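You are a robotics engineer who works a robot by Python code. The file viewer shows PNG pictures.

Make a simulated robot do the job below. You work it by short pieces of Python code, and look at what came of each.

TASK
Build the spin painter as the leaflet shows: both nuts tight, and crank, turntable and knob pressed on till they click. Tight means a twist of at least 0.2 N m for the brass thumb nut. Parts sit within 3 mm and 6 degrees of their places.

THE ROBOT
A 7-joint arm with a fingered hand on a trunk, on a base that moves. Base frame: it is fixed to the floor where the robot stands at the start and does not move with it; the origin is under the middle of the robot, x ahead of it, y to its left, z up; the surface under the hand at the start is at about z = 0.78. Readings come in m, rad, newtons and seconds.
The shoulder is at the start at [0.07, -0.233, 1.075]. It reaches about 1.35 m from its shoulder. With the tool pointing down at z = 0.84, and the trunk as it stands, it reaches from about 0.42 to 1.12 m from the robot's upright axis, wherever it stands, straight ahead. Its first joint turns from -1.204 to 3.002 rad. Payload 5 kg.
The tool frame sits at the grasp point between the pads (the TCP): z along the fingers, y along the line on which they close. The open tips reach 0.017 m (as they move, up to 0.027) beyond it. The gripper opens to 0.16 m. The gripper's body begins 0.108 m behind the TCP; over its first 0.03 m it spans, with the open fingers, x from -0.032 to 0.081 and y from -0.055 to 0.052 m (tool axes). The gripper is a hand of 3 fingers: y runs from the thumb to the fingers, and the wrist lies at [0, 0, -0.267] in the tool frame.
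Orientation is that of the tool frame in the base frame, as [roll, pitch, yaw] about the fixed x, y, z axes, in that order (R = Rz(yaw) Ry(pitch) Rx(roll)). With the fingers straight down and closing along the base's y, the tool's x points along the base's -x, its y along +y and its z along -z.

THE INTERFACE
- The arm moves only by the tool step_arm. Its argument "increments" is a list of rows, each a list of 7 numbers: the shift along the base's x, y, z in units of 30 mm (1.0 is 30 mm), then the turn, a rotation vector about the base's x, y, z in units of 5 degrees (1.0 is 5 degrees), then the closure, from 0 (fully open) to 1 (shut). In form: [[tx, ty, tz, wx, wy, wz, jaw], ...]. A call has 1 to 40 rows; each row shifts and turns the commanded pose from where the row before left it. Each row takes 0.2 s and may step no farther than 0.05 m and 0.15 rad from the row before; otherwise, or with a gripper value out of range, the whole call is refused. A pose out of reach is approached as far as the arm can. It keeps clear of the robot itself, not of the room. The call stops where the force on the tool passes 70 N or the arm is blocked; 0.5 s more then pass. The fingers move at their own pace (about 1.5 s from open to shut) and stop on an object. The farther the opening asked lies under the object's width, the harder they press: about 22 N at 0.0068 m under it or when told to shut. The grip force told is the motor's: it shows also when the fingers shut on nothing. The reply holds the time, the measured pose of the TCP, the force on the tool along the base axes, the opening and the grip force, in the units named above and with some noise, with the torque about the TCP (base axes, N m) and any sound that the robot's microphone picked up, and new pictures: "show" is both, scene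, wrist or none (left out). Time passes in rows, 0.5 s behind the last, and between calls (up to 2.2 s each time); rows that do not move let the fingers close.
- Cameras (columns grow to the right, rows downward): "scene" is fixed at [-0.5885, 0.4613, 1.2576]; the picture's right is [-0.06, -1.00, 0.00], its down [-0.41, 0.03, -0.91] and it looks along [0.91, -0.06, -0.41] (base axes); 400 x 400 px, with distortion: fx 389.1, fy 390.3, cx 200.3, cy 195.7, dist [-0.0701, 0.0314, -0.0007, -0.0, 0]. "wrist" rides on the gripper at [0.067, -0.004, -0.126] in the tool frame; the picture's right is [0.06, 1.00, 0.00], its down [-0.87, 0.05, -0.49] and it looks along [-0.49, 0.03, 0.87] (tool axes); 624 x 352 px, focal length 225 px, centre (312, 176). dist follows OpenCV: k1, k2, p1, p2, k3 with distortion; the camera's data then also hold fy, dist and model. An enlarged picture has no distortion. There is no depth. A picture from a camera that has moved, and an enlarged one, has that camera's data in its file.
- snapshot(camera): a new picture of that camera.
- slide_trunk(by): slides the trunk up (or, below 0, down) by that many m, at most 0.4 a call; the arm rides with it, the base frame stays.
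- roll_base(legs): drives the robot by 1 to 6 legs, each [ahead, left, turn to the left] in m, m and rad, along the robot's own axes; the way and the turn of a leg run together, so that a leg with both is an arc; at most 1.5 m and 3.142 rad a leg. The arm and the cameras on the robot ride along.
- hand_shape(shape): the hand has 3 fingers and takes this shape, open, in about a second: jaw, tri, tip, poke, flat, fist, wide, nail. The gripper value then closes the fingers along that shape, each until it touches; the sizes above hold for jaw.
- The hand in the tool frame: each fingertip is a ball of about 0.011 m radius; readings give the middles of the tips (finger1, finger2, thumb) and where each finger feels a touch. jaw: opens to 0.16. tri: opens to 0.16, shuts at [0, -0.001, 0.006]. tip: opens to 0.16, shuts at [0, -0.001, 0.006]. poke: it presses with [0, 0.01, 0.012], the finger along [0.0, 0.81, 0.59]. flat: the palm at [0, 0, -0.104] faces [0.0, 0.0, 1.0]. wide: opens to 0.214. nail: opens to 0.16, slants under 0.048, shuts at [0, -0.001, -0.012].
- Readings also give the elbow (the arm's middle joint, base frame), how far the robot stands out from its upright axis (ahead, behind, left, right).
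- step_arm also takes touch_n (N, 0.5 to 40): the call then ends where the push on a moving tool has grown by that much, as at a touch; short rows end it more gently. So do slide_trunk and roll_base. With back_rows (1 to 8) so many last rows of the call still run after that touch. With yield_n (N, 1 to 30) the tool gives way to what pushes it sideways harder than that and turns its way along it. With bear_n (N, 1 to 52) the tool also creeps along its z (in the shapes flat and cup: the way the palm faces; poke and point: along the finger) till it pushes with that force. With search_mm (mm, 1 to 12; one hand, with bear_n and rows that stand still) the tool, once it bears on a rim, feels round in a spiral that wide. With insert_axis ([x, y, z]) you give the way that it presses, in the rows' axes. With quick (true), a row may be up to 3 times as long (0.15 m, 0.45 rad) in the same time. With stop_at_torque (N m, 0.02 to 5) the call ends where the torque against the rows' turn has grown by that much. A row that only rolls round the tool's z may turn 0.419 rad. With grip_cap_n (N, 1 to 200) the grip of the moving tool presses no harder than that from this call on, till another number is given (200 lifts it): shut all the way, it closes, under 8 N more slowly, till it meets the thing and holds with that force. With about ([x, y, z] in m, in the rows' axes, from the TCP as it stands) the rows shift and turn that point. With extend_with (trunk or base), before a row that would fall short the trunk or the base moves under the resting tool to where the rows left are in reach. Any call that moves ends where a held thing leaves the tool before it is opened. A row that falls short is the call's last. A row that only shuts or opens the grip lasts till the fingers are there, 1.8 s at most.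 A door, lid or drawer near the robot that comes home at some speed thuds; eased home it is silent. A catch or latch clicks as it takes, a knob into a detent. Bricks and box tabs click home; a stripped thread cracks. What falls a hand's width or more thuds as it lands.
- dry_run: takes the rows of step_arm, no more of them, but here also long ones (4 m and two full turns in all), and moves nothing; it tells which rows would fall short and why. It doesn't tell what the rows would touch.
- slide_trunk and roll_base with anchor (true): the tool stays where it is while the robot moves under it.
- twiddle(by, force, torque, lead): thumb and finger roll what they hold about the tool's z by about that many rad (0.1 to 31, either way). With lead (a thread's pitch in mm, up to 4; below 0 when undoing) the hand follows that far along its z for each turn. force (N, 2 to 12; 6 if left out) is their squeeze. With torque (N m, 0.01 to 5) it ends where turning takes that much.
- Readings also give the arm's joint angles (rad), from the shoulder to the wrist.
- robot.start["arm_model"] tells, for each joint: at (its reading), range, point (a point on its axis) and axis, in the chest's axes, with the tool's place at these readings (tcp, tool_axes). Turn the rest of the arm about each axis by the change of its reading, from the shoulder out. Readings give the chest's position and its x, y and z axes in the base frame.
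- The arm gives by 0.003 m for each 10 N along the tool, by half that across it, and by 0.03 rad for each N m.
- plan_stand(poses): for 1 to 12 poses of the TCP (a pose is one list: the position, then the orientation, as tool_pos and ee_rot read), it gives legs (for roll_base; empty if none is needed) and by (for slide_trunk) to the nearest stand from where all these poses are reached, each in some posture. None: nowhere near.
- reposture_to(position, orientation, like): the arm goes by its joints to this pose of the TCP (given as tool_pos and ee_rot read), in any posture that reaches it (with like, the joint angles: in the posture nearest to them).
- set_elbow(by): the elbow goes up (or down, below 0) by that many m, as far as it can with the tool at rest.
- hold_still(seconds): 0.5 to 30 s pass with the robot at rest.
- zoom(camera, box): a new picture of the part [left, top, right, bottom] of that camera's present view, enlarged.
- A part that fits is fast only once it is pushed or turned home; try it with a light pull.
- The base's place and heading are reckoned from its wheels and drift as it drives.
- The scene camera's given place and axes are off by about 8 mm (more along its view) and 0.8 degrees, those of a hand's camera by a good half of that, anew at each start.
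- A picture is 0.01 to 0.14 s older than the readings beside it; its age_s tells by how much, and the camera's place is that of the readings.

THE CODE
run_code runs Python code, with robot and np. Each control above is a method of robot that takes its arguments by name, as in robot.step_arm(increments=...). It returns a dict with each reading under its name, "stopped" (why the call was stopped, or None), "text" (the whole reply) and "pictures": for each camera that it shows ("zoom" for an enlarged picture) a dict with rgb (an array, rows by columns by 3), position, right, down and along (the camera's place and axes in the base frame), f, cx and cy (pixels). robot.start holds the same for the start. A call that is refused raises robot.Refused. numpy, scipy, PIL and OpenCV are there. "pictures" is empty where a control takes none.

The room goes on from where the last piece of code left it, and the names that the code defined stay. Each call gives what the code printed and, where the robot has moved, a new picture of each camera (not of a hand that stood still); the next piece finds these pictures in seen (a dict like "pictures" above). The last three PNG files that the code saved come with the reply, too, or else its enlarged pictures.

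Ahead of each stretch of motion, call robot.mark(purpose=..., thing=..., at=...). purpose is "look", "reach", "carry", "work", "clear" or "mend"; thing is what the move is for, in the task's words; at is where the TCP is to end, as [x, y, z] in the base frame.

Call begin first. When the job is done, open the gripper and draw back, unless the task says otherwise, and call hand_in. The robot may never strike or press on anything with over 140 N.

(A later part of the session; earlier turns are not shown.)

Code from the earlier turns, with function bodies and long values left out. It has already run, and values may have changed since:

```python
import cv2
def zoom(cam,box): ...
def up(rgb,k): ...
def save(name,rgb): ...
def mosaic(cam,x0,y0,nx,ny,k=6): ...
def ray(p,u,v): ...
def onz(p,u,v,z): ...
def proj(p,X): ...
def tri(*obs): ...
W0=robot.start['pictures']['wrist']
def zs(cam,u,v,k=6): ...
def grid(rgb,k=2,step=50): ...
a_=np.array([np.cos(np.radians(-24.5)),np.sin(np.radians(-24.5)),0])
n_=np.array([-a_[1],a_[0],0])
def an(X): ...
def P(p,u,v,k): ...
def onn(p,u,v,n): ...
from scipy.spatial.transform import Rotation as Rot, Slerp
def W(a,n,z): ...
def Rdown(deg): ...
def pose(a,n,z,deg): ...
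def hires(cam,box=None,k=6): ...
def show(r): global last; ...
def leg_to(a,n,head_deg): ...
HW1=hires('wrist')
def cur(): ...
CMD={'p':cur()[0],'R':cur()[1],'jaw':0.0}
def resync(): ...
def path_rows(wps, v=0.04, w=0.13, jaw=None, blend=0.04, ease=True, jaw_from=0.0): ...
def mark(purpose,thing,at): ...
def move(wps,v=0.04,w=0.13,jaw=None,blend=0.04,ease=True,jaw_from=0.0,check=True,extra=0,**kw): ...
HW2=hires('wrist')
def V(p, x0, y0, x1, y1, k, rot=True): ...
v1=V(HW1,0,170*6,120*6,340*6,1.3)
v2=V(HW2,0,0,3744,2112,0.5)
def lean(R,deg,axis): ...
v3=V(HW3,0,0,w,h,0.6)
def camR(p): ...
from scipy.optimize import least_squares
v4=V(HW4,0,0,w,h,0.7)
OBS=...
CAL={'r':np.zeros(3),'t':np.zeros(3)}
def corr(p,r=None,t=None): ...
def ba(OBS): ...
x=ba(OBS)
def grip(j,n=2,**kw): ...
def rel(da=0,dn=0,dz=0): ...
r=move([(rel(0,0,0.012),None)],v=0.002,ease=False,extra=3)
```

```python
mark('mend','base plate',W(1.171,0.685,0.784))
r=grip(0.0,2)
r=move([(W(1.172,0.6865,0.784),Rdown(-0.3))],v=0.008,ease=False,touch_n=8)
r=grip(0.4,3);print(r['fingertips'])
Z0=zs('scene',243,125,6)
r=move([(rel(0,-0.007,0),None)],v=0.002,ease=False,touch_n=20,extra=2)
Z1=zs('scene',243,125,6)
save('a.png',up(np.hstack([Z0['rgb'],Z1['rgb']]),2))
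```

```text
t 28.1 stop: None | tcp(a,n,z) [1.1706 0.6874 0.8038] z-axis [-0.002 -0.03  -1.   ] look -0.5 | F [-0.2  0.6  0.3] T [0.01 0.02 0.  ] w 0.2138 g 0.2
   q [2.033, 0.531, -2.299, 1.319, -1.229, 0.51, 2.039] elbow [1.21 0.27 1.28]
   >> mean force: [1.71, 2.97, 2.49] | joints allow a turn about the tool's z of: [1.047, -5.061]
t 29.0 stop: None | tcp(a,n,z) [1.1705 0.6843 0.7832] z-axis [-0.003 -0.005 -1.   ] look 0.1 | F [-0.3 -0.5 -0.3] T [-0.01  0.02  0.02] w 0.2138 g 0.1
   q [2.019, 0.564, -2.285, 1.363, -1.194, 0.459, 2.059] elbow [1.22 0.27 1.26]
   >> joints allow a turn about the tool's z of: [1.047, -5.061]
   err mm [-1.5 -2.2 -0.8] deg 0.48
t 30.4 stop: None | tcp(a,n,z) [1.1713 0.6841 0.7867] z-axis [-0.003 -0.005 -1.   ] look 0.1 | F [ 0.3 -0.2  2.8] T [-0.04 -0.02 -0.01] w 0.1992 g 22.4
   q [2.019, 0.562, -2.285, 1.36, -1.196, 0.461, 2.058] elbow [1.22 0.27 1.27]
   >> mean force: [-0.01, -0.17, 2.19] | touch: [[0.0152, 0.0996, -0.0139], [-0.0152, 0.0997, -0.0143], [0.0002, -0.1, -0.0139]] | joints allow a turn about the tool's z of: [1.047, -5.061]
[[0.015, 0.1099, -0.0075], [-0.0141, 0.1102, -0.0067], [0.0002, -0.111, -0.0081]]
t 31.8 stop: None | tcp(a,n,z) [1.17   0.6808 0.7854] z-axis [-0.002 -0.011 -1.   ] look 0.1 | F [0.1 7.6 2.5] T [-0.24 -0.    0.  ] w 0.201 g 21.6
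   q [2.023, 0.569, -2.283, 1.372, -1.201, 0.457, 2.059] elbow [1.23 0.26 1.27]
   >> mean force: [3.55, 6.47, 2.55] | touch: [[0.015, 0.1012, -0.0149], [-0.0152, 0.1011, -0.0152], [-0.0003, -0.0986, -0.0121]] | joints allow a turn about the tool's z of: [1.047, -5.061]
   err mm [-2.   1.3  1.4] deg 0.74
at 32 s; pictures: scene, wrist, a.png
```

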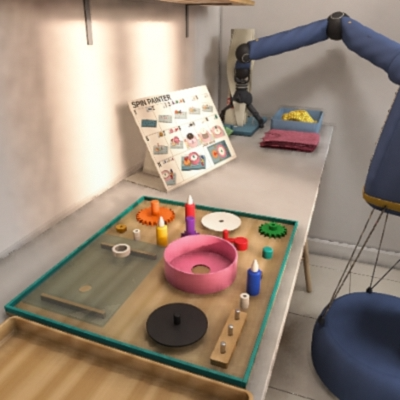

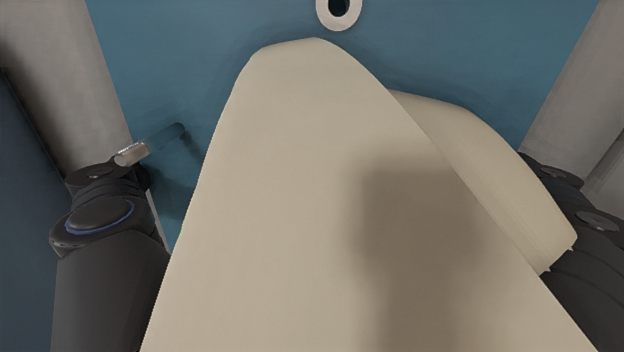

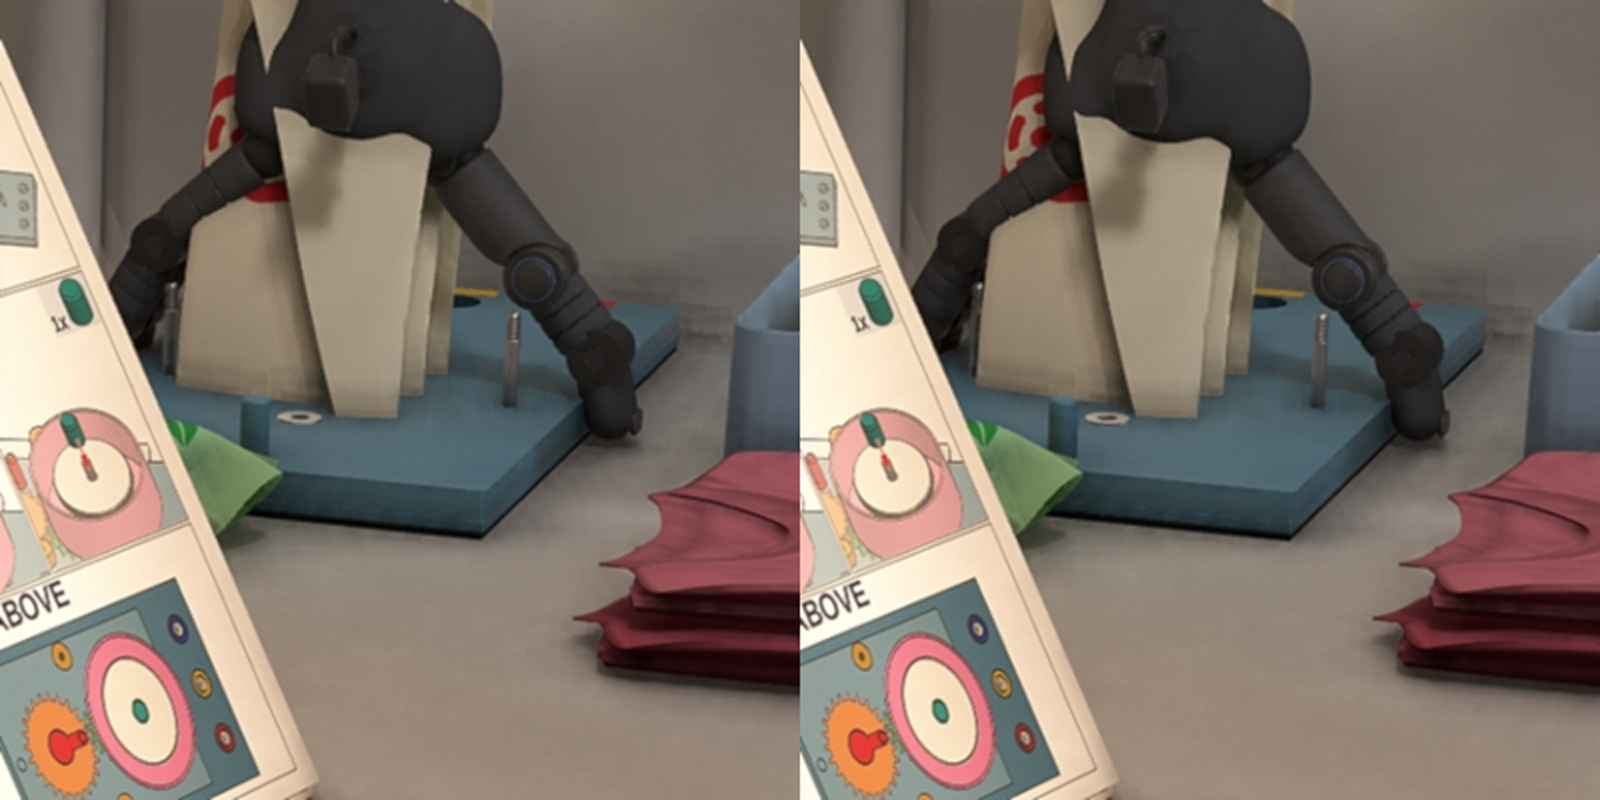

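```python
mark('carry','base plate',W(0.45,0.38,0.787))
for i in range(3):
    r=move([(rel(0,0.0025 if i==0 else 0,0.002),Rdown(0))],v=0.003,ease=False,extra=2,check=False)
    print(r['fingertips'])
Z1=zs('scene',243,125,6)
save('a.png',up(Z1['rgb'],2))
```

```text
t 32.7 stop: None | tcp(a,n,z) [1.1708 0.6801 0.7876] z-axis [-0.005 -0.007 -1.   ] look 0.1 | F [-1.   4.7  0.3] T [-0.1 -0.   0. ] w 0.1988 g 22.1
   q [2.023, 0.569, -2.281, 1.372, -1.199, 0.457, 2.059] elbow [1.23 0.26 1.27]
   >> mean force: [1.81, 4.56, -0.13] | touch: [[0.0148, 0.1004, -0.0145], [-0.0151, 0.0996, -0.0137], [0.0001, -0.0997, -0.0129]] | joints allow a turn about the tool's z of: [1.047, -5.061]
   err mm [-1.2 -1.9  1.6] deg 0.49
[[0.0155, 0.1102, -0.0072], [-0.0141, 0.1102, -0.0067], [0.0003, -0.1108, -0.0083]]
t 33.4 stop: None | tcp(a,n,z) [1.1698 0.6805 0.7873] z-axis [-0.006 -0.007 -1.   ] look 0.1 | F [-0.2  4.3 -3.7] T [-0.04  0.01  0.01] w 0.2 g 21.9
   q [2.025, 0.569, -2.279, 1.372, -1.201, 0.457, 2.059] elbow [1.23 0.26 1.27]
   >> mean force: [1.63, 4.22, -2.63] | touch: [[0.0151, 0.0983, -0.0121], [-0.0148, 0.0997, -0.0131], [0.0, -0.1012, -0.0117]] | joints allow a turn about the tool's z of: [1.047, -5.061]
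   err mm [-2.2 -1.5 -0.7] deg 0.51
[[0.0155, 0.1094, -0.006], [-0.0152, 0.1091, -0.0065], [0.0003, -0.1108, -0.0083]]
t 34.1 stop: None | tcp(a,n,z) [1.1711 0.6804 0.7888] z-axis [-0.006 -0.005 -1.   ] look 0.1 | F [-1.1  3.8 -2.6] T [-0.05 -0.02  0.  ] w 0.2 g 21.5
   q [2.026, 0.571, -2.279, 1.374, -1.203, 0.457, 2.058] elbow [1.22 0.26 1.27]
   >> mean force: [0.54, 3.58, -4.02] | touch: [[0.0152, 0.0994, -0.0127], [-0.0156, 0.0986, -0.0119], [0.0, -0.1016, -0.0114]] | joints allow a turn about the tool's z of: [1.047, -5.061]
   err mm [-0.9 -1.6 -1.2] deg 0.45
[[0.0151, 0.1084, -0.0051], [-0.0145, 0.108, -0.006], [0.0003, -0.1108, -0.0083]]
at 34 s; pictures: scene, wrist, a.png
```

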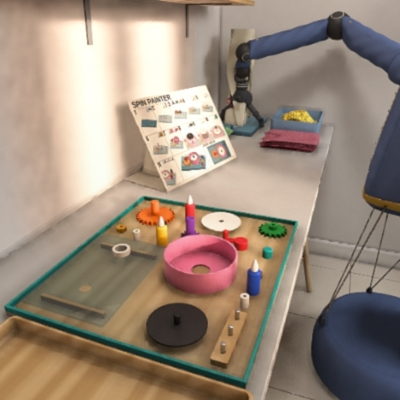

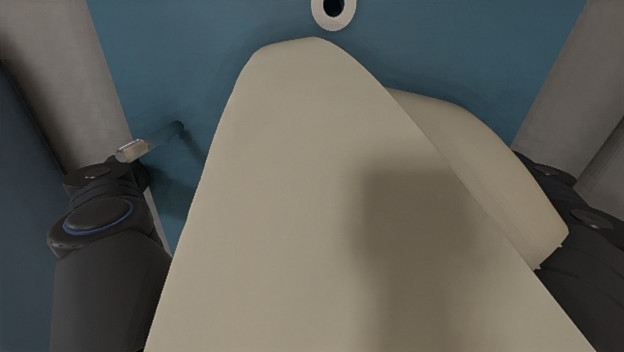

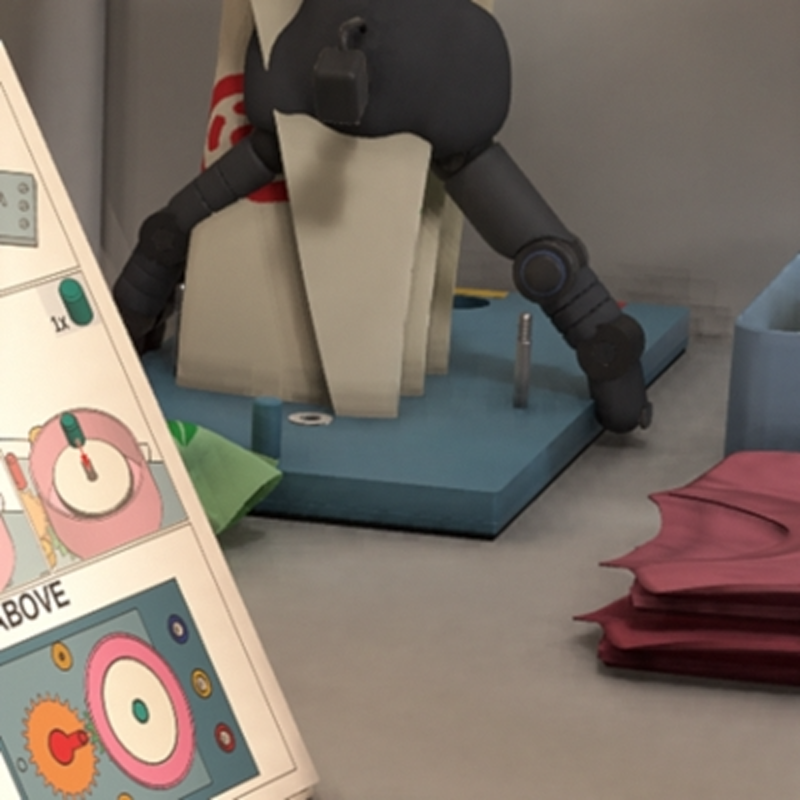

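```python
for i in range(2):
    r=move([(rel(0,0.0015,0.002),None)],v=0.003,ease=False,extra=2,check=False)
    print(r['fingertips'])
Z1=zs('scene',243,125,6)
save('a.png',up(Z1['rgb'],2))
```

```text
t 34.8 stop: None | tcp(a,n,z) [1.1713 0.6817 0.7903] z-axis [-0.004 -0.004 -1.   ] look -0.1 | F [ 0.3 -0.1 -5. ] T [0.05 0.   0.05] w 0.2 g 22.1
   q [2.028, 0.571, -2.278, 1.372, -1.204, 0.457, 2.058] elbow [1.23 0.26 1.27]
   >> mean force: [0.14, 0.63, -3.86] | touch: [[0.015, 0.0979, -0.0103], [-0.0148, 0.0982, -0.0086], [-0.0003, -0.1018, -0.0083]] | joints allow a turn about the tool's z of: [1.047, -5.061]
   err mm [-0.7 -1.8 -1.7] deg 0.31
[[0.0158, 0.1071, -0.0057], [-0.0152, 0.1062, -0.0049], [0.0003, -0.1108, -0.0083]]
t 35.7 stop: None | tcp(a,n,z) [1.1698 0.6817 0.7934] z-axis [-0.004 -0.004 -1.   ] look -0.1 | F [-0.6 -2.6 -1.7] T [-0.08 -0.01  0.  ] w 0.1997 g 22.0
   q [2.028, 0.567, -2.278, 1.367, -1.208, 0.461, 2.054] elbow [1.22 0.26 1.27]
   >> mean force: [-0.47, -1.99, -3.44] | touch: [[0.0148, 0.0977, -0.0074], [-0.0147, 0.0976, -0.0068], [-0.0006, -0.1027, -0.0058]] | joints allow a turn about the tool's z of: [1.047, -5.061]
   err mm [-2.2 -3.3 -0.6] deg 0.31
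[[0.0151, 0.1062, -0.0048], [-0.0144, 0.1059, -0.0046], [0.0003, -0.1108, -0.0083]]
at 36 s; pictures: scene, wrist, a.png
```

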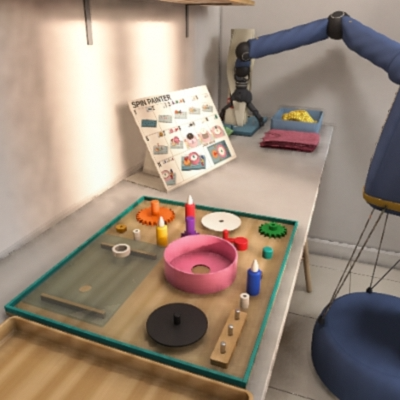

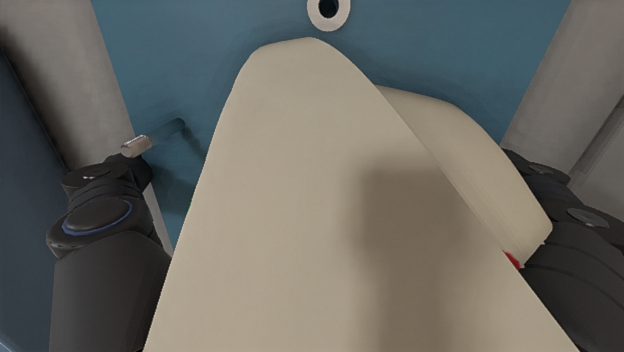

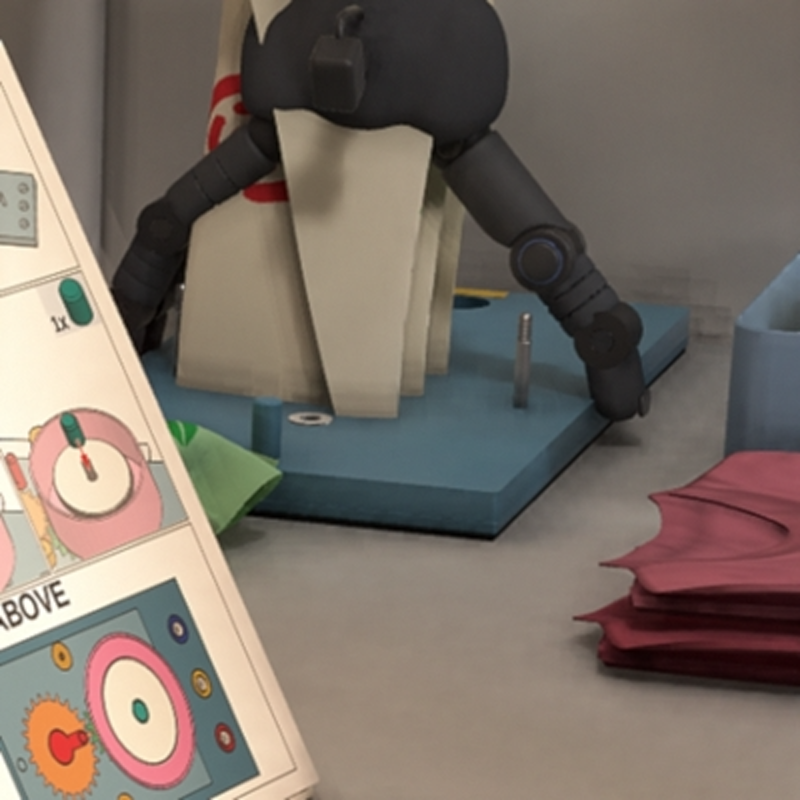

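```python
mark('mend','base plate',W(1.02,0.68,0.85))
r=grip(0.0,1)
CAL['r'],CAL['t']=x[:3].copy(),x[3:6].copy()
def C(o): return (corr(o[0]),o[1],o[2])
print('foot',an(onz(*C(v2(52,657)),0.783)),an(onz(*C(v2(0,820)),0.783)),an(onz(*C(v2(0,667)),0.783)))
print('leaf front',an(onz(*C((HW1,357*6,193*6)),0.78)),an(onz(*C((HW1,190*6,186*6)),0.78)),an(onz(*C((W0,244,244)),0.78)))
def topview(p,a0,a1,n0,n1,z,res=0.0005):
    A,N=np.meshgrid(np.arange(a0,a1,res),np.arange(n1,n0,-res))
    X=A.reshape(-1,1)*a_+N.reshape(-1,1)*n_+np.array([0,0,z])
    uv=proj(p,X).astype(np.float32); dep=(X-p['position'])@p['along']; uv[dep<=0.01]=-100
    return cv2.remap(p['rgb'],uv[:,0].reshape(A.shape),uv[:,1].reshape(A.shape),cv2.INTER_LINEAR)
T1=topview(corr(HW1),0.15,1.4,0.2,0.9,0.785,0.001);T2=topview(corr(HW2),0.15,1.4,0.2,0.9,0.785,0.001)
def trailer(path,th0=0.0,Lt=0.235):
    pts=[np.array(path[0],float)]
    for q in path[1:]:
        q=np.array(q,float);n=int(np.linalg.norm(q-pts[-1])/0.002)+1;p0=pts[-1]
        pts+=[p0+(q-p0)*t for t in np.linspace(0,1,n+1)[1:]]
    th=th0;out=[]
    for p,q in zip(pts[:-1],pts[1:]):
        d=q-p;th-=(-np.sin(th)*d[0]+np.cos(th)*d[1])/Lt;out.append((q,th))
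    return out
def outline(q,th):
    c,s=np.cos(th),np.sin(th);return np.array([q+[c*u-s*v,s*u+c*v] for u,v in [(-0.02,-0.1),(0.33,-0.1),(0.33,0.1),(-0.02,0.1)]])
PATH=[(1.018,0.68),(0.88,0.565),(0.70,0.39),(0.55,0.35),(0.30,0.385)]
tr=trailer(PATH)
for T in (T1,T2):
    for q,th in tr[::50]+[tr[-1]]:
        o=outline(q,th);cv2.polylines(T,[np.int32(np.c_[(o[:,0]-0.15)*1000,(0.9-o[:,1])*1000])],True,(255,255,0),1)
print(np.degrees(tr[-1][1]))
save('a.png',np.vstack([T1,T2]))
```

```text
t 37.0 stop: None | tcp(a,n,z) [1.1707 0.6821 0.7947] z-axis [-0.004 -0.004 -1.   ] look -0.1 | F [-0.5  0.3  0. ] T [-0.03 -0.    0.01] w 0.2136 g 0.0
   q [2.028, 0.565, -2.278, 1.363, -1.208, 0.463, 2.053] elbow [1.22 0.26 1.27]
   >> mean force: [-0.31, -0.26, 0.0] | joints allow a turn about the tool's z of: [1.047, -5.061]
foot [0.7123 0.7447 0.783 ] [0.6963 0.6696 0.783 ] [0.6912 0.7514 0.783 ]
leaf front [0.2641 0.6667 0.78  ] [0.6596 0.568  0.78  ] [0.6883 0.5647 0.78  ]
3.8589956456204875
at 37 s; pictures: scene, wrist, a.png
```

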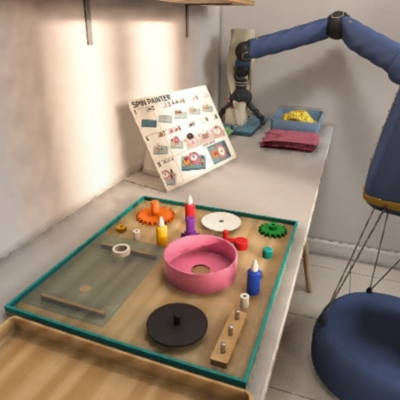

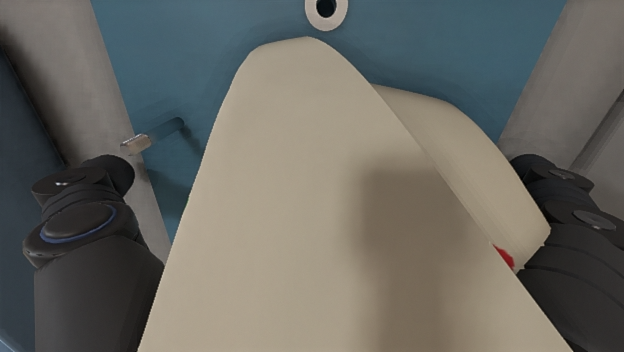

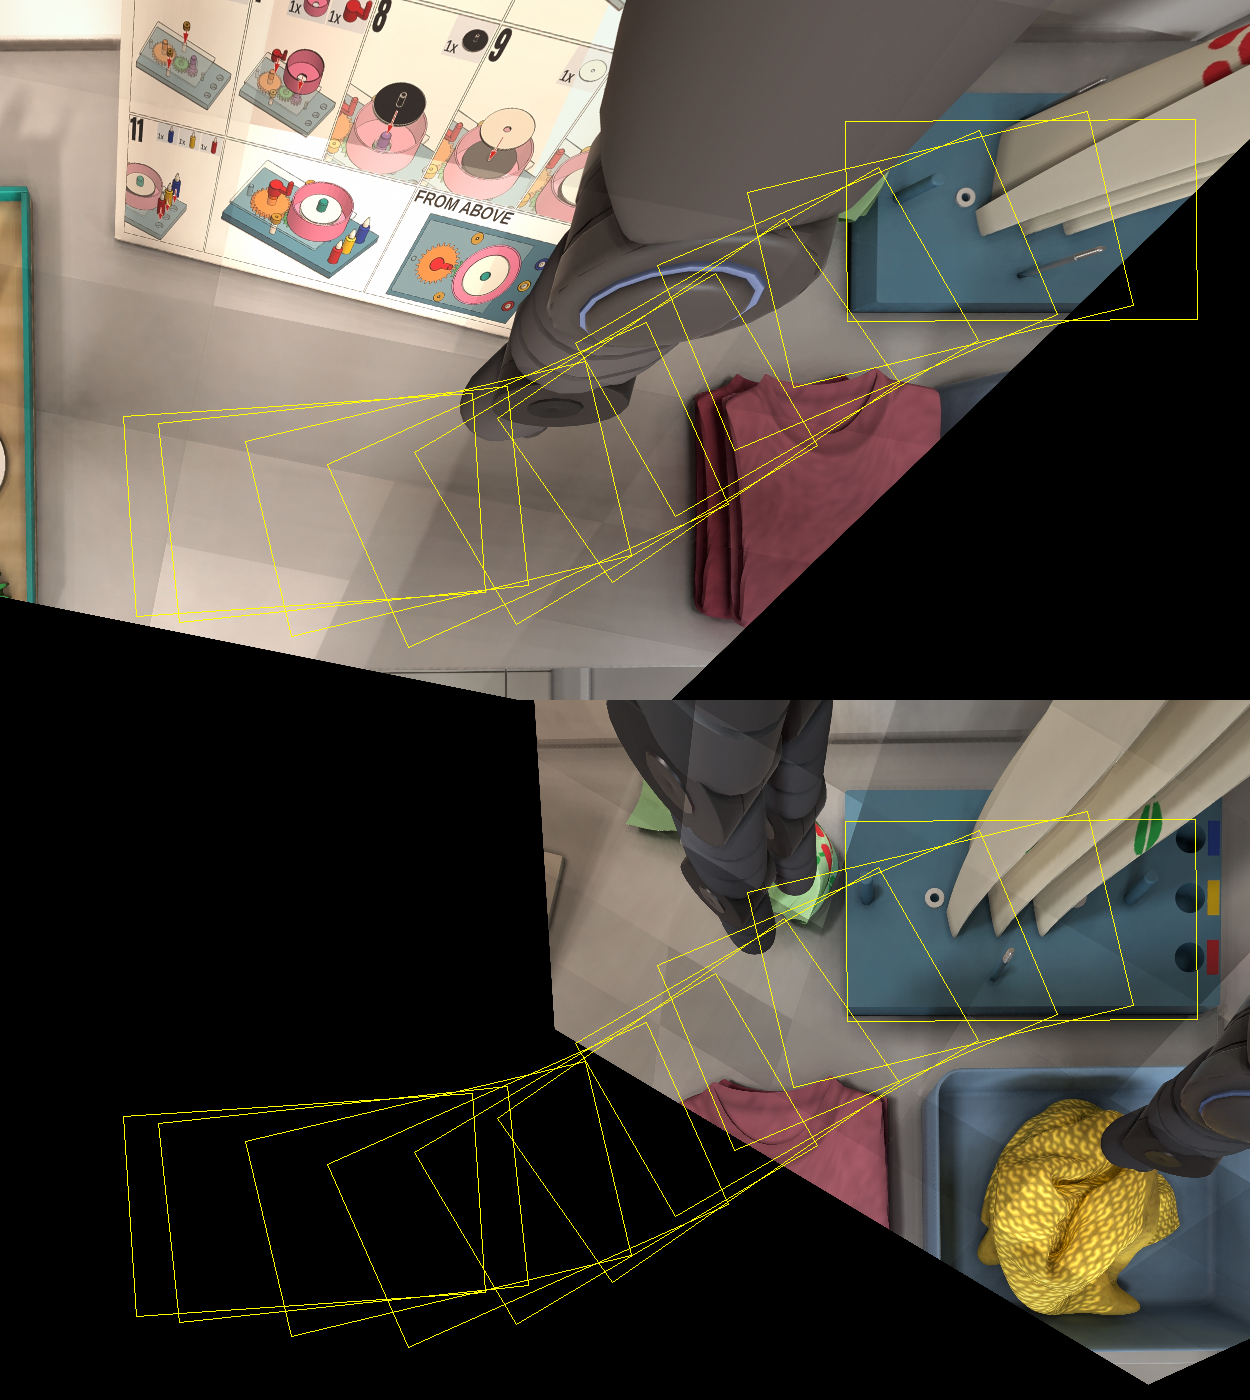

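```python
mark('reach','base plate',W(1.018,0.68,0.82))
r=move([(W(1.17,0.682,0.865),Rdown(0)),(W(1.018,0.68,0.885),Rdown(100))],blend=0.05,w=0.14)
r=show(robot.hand_shape(shape='tri'));print(r['fingertips'])
HW5=hires('wrist',[104,58.67,520,293.34]);save('a.png',cv2.resize(HW5['rgb'],None,fx=0.7,fy=0.7,interpolation=cv2.INTER_AREA)[::-1,::-1])
```

```text
t 40.7 stop: None | tcp(a,n,z) [1.017  0.6777 0.885 ] z-axis [ 0.002  0.    -1.   ] look 100.0 | F [-0.  -0.2  0.8] T [ 0.    0.01 -0.01] w 0.2136 g 0.0
   q [2.164, 0.442, -2.239, 1.527, -1.208, 0.538, 0.565] elbow [1.16 0.27 1.35]
   >> joints allow a turn about the tool's z of: [2.443, -3.665]
   err mm [-1.  -2.3  0. ] deg 0.1
t 41.6 stop: None | tcp(a,n,z) [1.0171 0.6776 0.885 ] z-axis [ 0.002  0.    -1.   ] look 100.0 | F [-0.2 -0.6  0.1] T [-0.   -0.02  0.01] w 0.1601 g 0.1
   q [2.164, 0.442, -2.239, 1.527, -1.208, 0.539, 0.567] elbow [1.16 0.27 1.35]
[[0.015, 0.0911, 0.0059], [-0.0149, 0.0905, 0.0059], [-0.0005, -0.0932, 0.0049]]
at 42 s; pictures: scene, wrist, a.png
```

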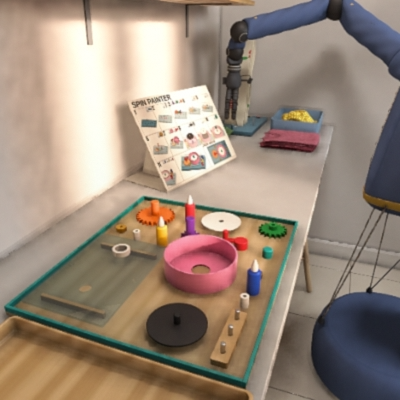

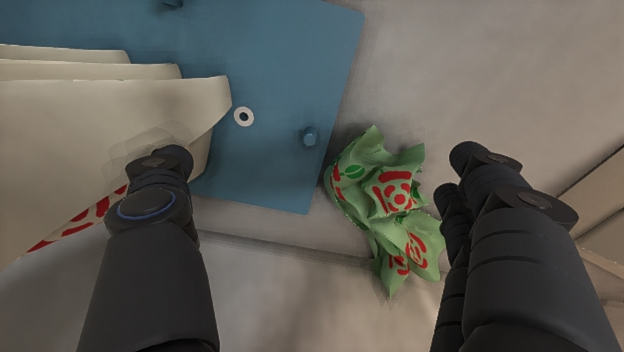

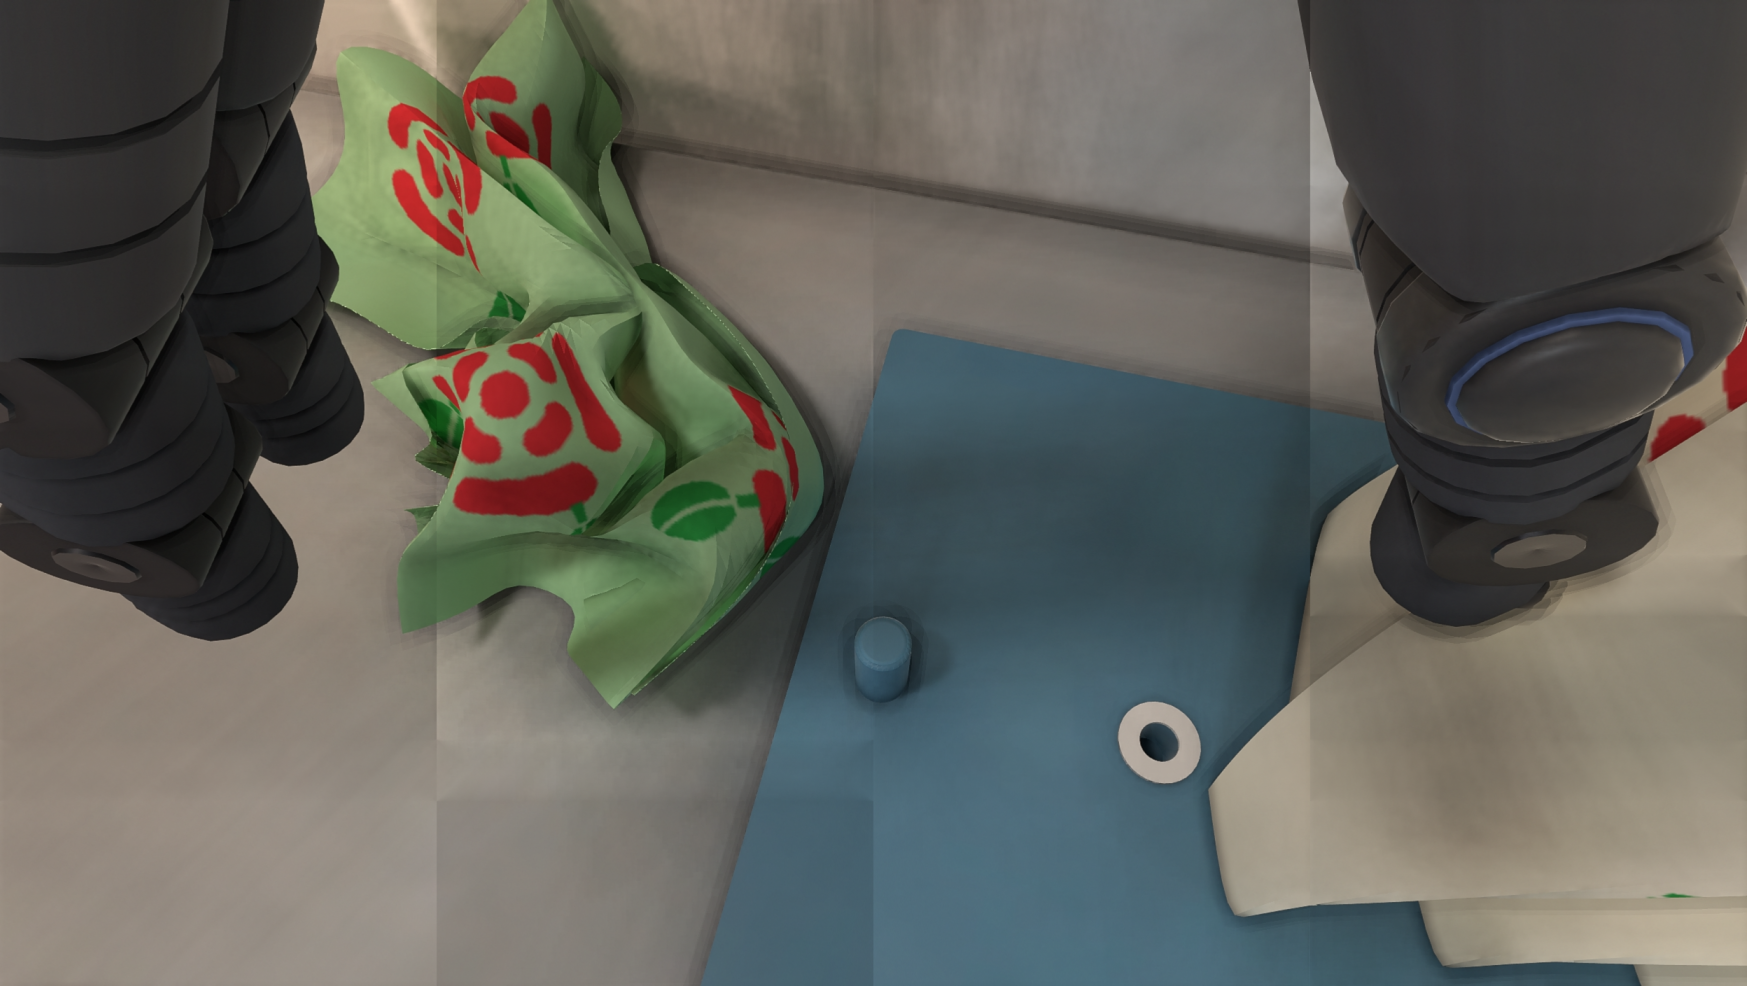

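```python
h,w=HW5['rgb'].shape[:2]; v5=V(HW5,0,0,w,h,0.7)
OBS['c0'].append(v5(1209,791))
OBS['c1']=[v1(549,757),v2(851,438),v3(905,457),v4(1113,721),v5(1240,914)]
def ba(OBS,ZK={},prior=True,sig=0.0004,quiet=False):
    names=list(OBS); X0=np.array([tri(*OBS[n])[0] for n in names])
    def res(x):
        out=[x[:3]/np.radians(0.4),x[3:6]/0.004]
        for i,n in enumerate(names):
            X=x[6+3*i:9+3*i]
            if n in ZK: out.append([(X[2]-ZK[n])/0.0007])
            for p,u,v in OBS[n]:
                q=corr(p,x[:3],x[3:6]); d=np.linalg.norm(X-q['position'])
                out.append((proj(q,X)[0]-[u,v])/np.hypot(2.0,sig*p['f']/d))
        return np.concatenate(out)
    s=least_squares(res,np.r_[np.zeros(6),X0.ravel()],x_scale=0.001)
    sd=np.sqrt(np.diag(np.linalg.inv(s.jac.T@s.jac)))
    print('rot deg',np.degrees(s.x[:3]),np.degrees(sd[:3]),'t mm',s.x[3:6]*1000,sd[3:6]*1000,'rms',np.sqrt(np.mean(s.fun**2)))
    if not quiet:
        for i,n in enumerate(names): print(n,an(s.x[6+3*i:9+3*i]),(sd[6+3*i:9+3*i]*1000).round(1))
    return s.x
ZK={k:0.8003 for k in ('FL','BL','FR','socket','c0','c1')}
x=ba(OBS,ZK); CAL['r'],CAL['t']=x[:3].copy(),x[3:6].copy()
print(an(onz(*C(v5(883,641)),0.8225)),an(onz(*C(v5(1159,742)),0.8003)))
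save('a.png',np.zeros((8,8,3),np.uint8))
```

```text
rot deg [-0.1488 -0.4443 -0.1881] [0.0791 0.0325 0.0419] t mm [-3.3666 -4.2195  3.2185] [0.2518 0.4848 0.4999] rms 1.3168552179504414
FL [1.0045 0.5871 0.8008] [0.3 0.5 0.5]
BL [1.0052 0.7809 0.8006] [0.6 0.6 0.6]
FR [1.3494 0.5822 0.8006] [0.9 0.6 0.6]
socket [1.087  0.6845 0.8004] [0.4 0.4 0.5]
studT [1.1421 0.611  0.8366] [0.4 0.5 0.6]
stud2T [1.1393 0.7558 0.8394] [1.5 0.4 1. ]
postT [1.0243 0.6839 0.822 ] [0.5 0.4 0.7]
c0 [1.0983 0.672  0.7998] [0.3 0.3 0.5]
c1 [1.1052 0.6485 0.7999] [0.3 0.3 0.5]
[1.0246 0.6794 0.8225] [1.0869 0.6793 0.8003]
at 42 s; pictures: a.png
```

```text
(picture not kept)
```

```python
r=move([(W(1.0245,0.681,0.84),Rdown(105))],v=0.01,jaw=0.75);print(r['fingertips'])
HW6=hires('wrist',[208,58.67,416,234.67]);save('a.png',HW6['rgb'][::-1,::-1])
```

```text
t 43.2 stop: None | tcp(a,n,z) [1.0227 0.6783 0.8413] z-axis [ 0.003 -0.001 -1.   ] look 105.0 | F [0.7 0.6 0.9] T [-0.03 -0.03  0.03] w 0.0705 g 0.0
   q [2.117, 0.452, -2.253, 1.534, -1.168, 0.492, 0.49] elbow [1.17 0.28 1.33]
   >> joints allow a turn about the tool's z of: [2.618, -3.491]
   err mm [-1.8 -2.7  1.3] deg 0.19
[[0.0148, 0.038, 0.0056], [-0.0146, 0.0387, 0.0069], [-0.0005, -0.0549, 0.0051]]
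at 43 s; pictures: scene, wrist, a.png
```

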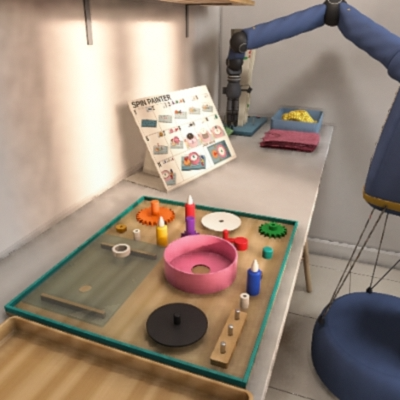

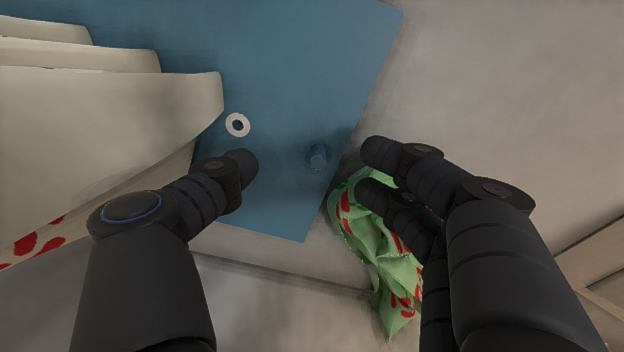

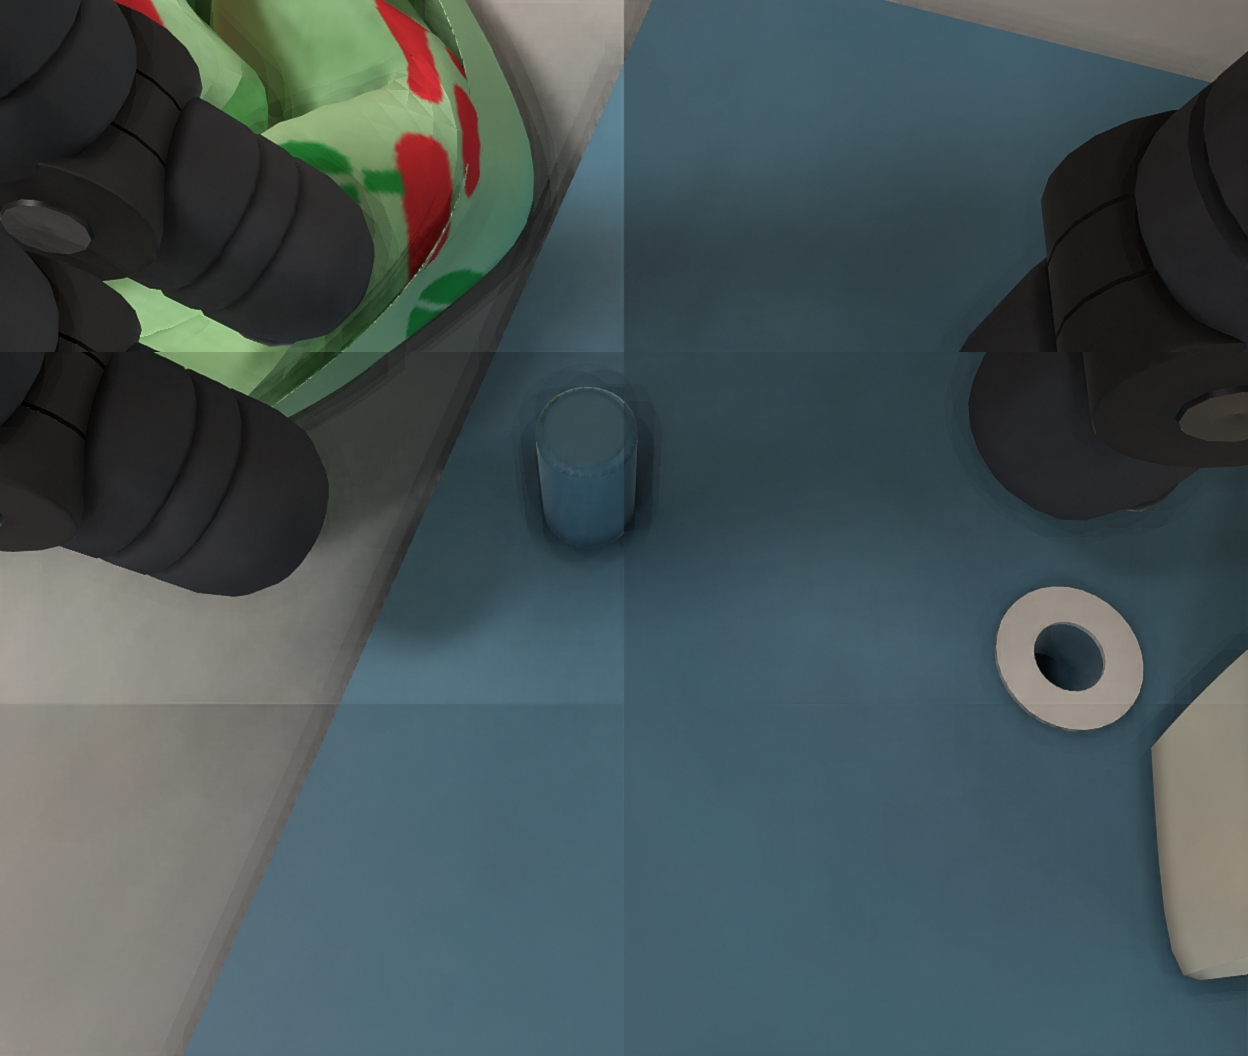

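```python
h,w=HW6['rgb'].shape[:2]; v6=V(HW6,0,0,w,h,1)
print(an(onz(*C(v6(586,428)),0.8225)),an(onz(*C(v6(1070,657)),0.8003)),an(onz(*C(v6(1151,747)),0.8003)))
def sync(k=0.7):
    p,R=cur(); CMD['p']=CMD['p']+k*(p-CMD['p']); CMD['R']=Rot.from_rotvec(k*(R*CMD['R'].inv()).as_rotvec())*CMD['R']
X=onz(*C(v6(586,428)),0.8225); sync()
r=move([(np.r_[X[:2],0.8205],Rdown(105))],v=0.008,jaw=0.8,ease=False);print(r['fingertips'])
r=grip(1.0,2);print(r['fingertips'])
save('a.png',zs('wrist',312,150,3)['rgb'][::-1,::-1])
```

```text
[1.0256 0.6807 0.8225] [1.0885 0.6806 0.8003] [1.0995 0.6728 0.8003]
t 44.8 stop: None | tcp(a,n,z) [1.0254 0.6812 0.8204] z-axis [ 0.001 -0.001 -1.   ] look 105.1 | F [ 0.2  0.1 -0.3] T [-0.01 -0.04  0.  ] w 0.0326 g 0.1
   q [2.066, 0.471, -2.206, 1.527, -1.196, 0.447, 0.476] elbow [1.18 0.29 1.3 ]
   >> joints allow a turn about the tool's z of: [2.618, -3.491]
   err mm [-0.1  0.5 -0.1] deg 0.11
[[0.0152, 0.0261, 0.0053], [-0.0158, 0.0257, 0.0068], [0.0007, -0.0269, 0.005]]
t 46.9 stop: None | tcp(a,n,z) [1.0275 0.6803 0.8182] z-axis [ 0.001 -0.001 -1.   ] look 105.1 | F [ 4.5  1.9 -0.7] T [ 0.02  0.01 -0.04] w 0.0002 g 14.0
   q [2.066, 0.471, -2.208, 1.527, -1.196, 0.447, 0.475] elbow [1.18 0.29 1.3 ]
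   >> mean force: [0.91, 0.2, 0.15] | touch: [[0.0057, 0.0042, 0.004], [-0.0062, 0.0017, 0.0031], [-0.0005, -0.0017, 0.0042]] | joints allow a turn about the tool's z of: [2.618, -3.491]
[[0.0152, 0.0044, 0.0043], [-0.015, 0.0017, 0.005], [-0.0004, -0.012, 0.0036]]
at 47 s; pictures: scene, wrist, a.png
```

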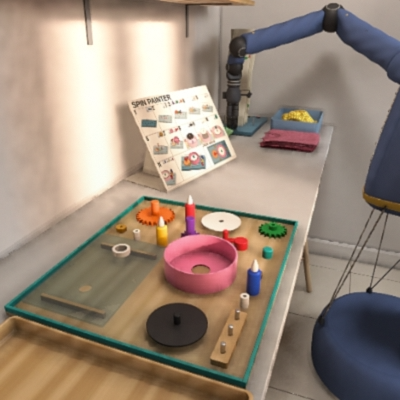

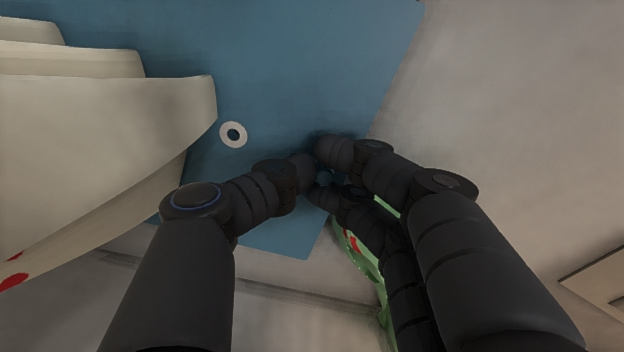

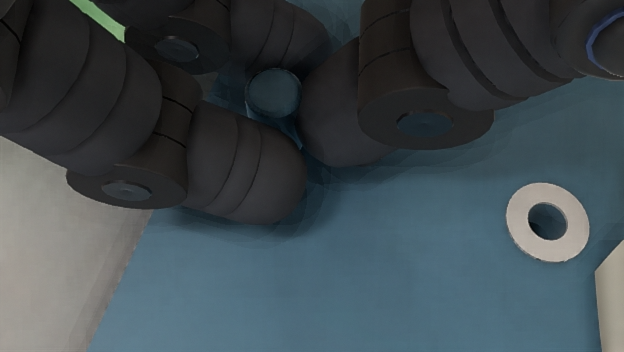

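```python
mark('carry','base plate',W(0.30,0.385,0.82))
Z0=zs('scene',243,125,6)
r=move([(W(0.995,0.652,0.8195),Rdown(112))],v=0.005,ease=False,touch_n=14)
Z1=zs('scene',243,125,6)
save('a.png',up(np.hstack([Z0['rgb'],Z1['rgb']]),2))
```

```text
t 49.1 stop: None | tcp(a,n,z) [0.9962 0.6508 0.8183] z-axis [ 0.003  0.005 -1.   ] look 111.9 | F [ 5.7  2.3 -0.6] T [-0.01  0.02 -0.01] w 0.0002 g 22.1
   q [2.084, 0.489, -2.185, 1.634, -1.185, 0.415, 0.443] elbow [1.19 0.28 1.31]
   >> touch: [-, -, [-0.0009, -0.0014, 0.0029]] | joints allow a turn about the tool's z of: [2.618, -3.491]
   err mm [ 1.2 -1.2 -1.2] deg 0.38
at 49 s; pictures: scene, wrist, a.png
```

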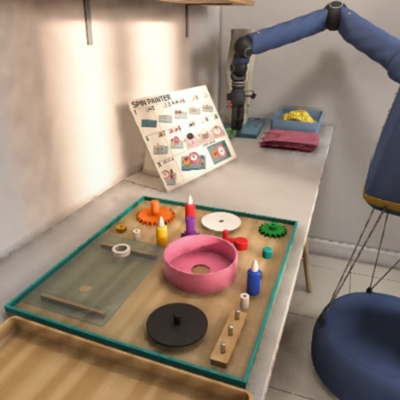

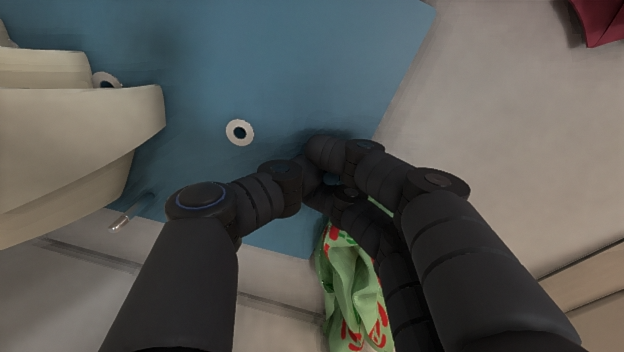

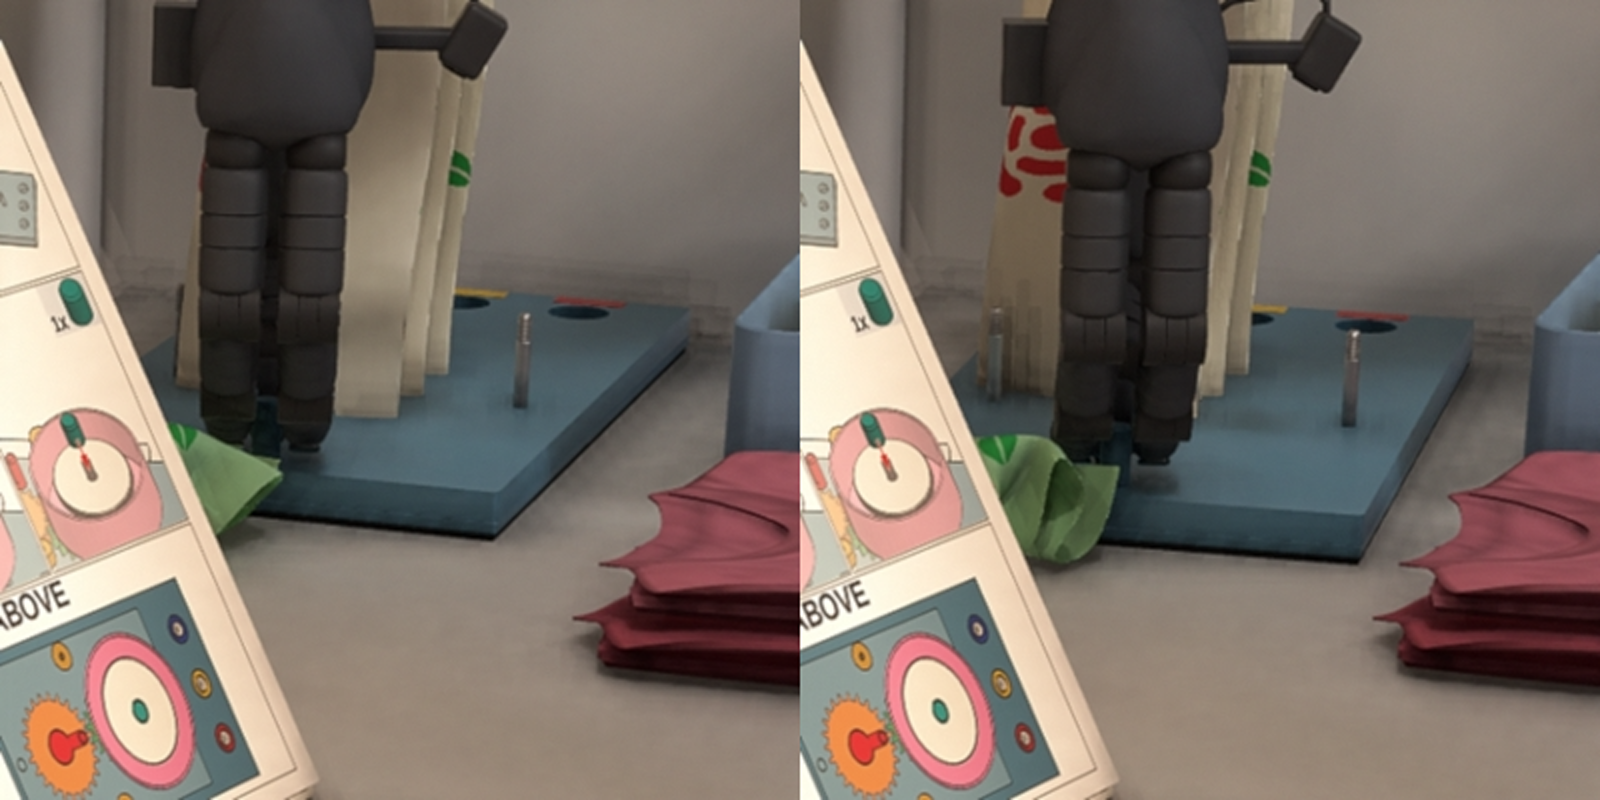

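```python
HW7=hires('wrist')
save('a.png',HW7['rgb'][120*6:352*6,260*6:480*6][::-1,::-1])
Ta=topview(corr(HW5),0.7,1.2,0.5,0.9,0.80,0.0006);Tb=topview(corr(HW7),0.7,1.2,0.5,0.9,0.80,0.0006)
save('b.png',np.hstack([Ta,Tb]))
```

```text
at 50 s; pictures: a.png, b.png
```

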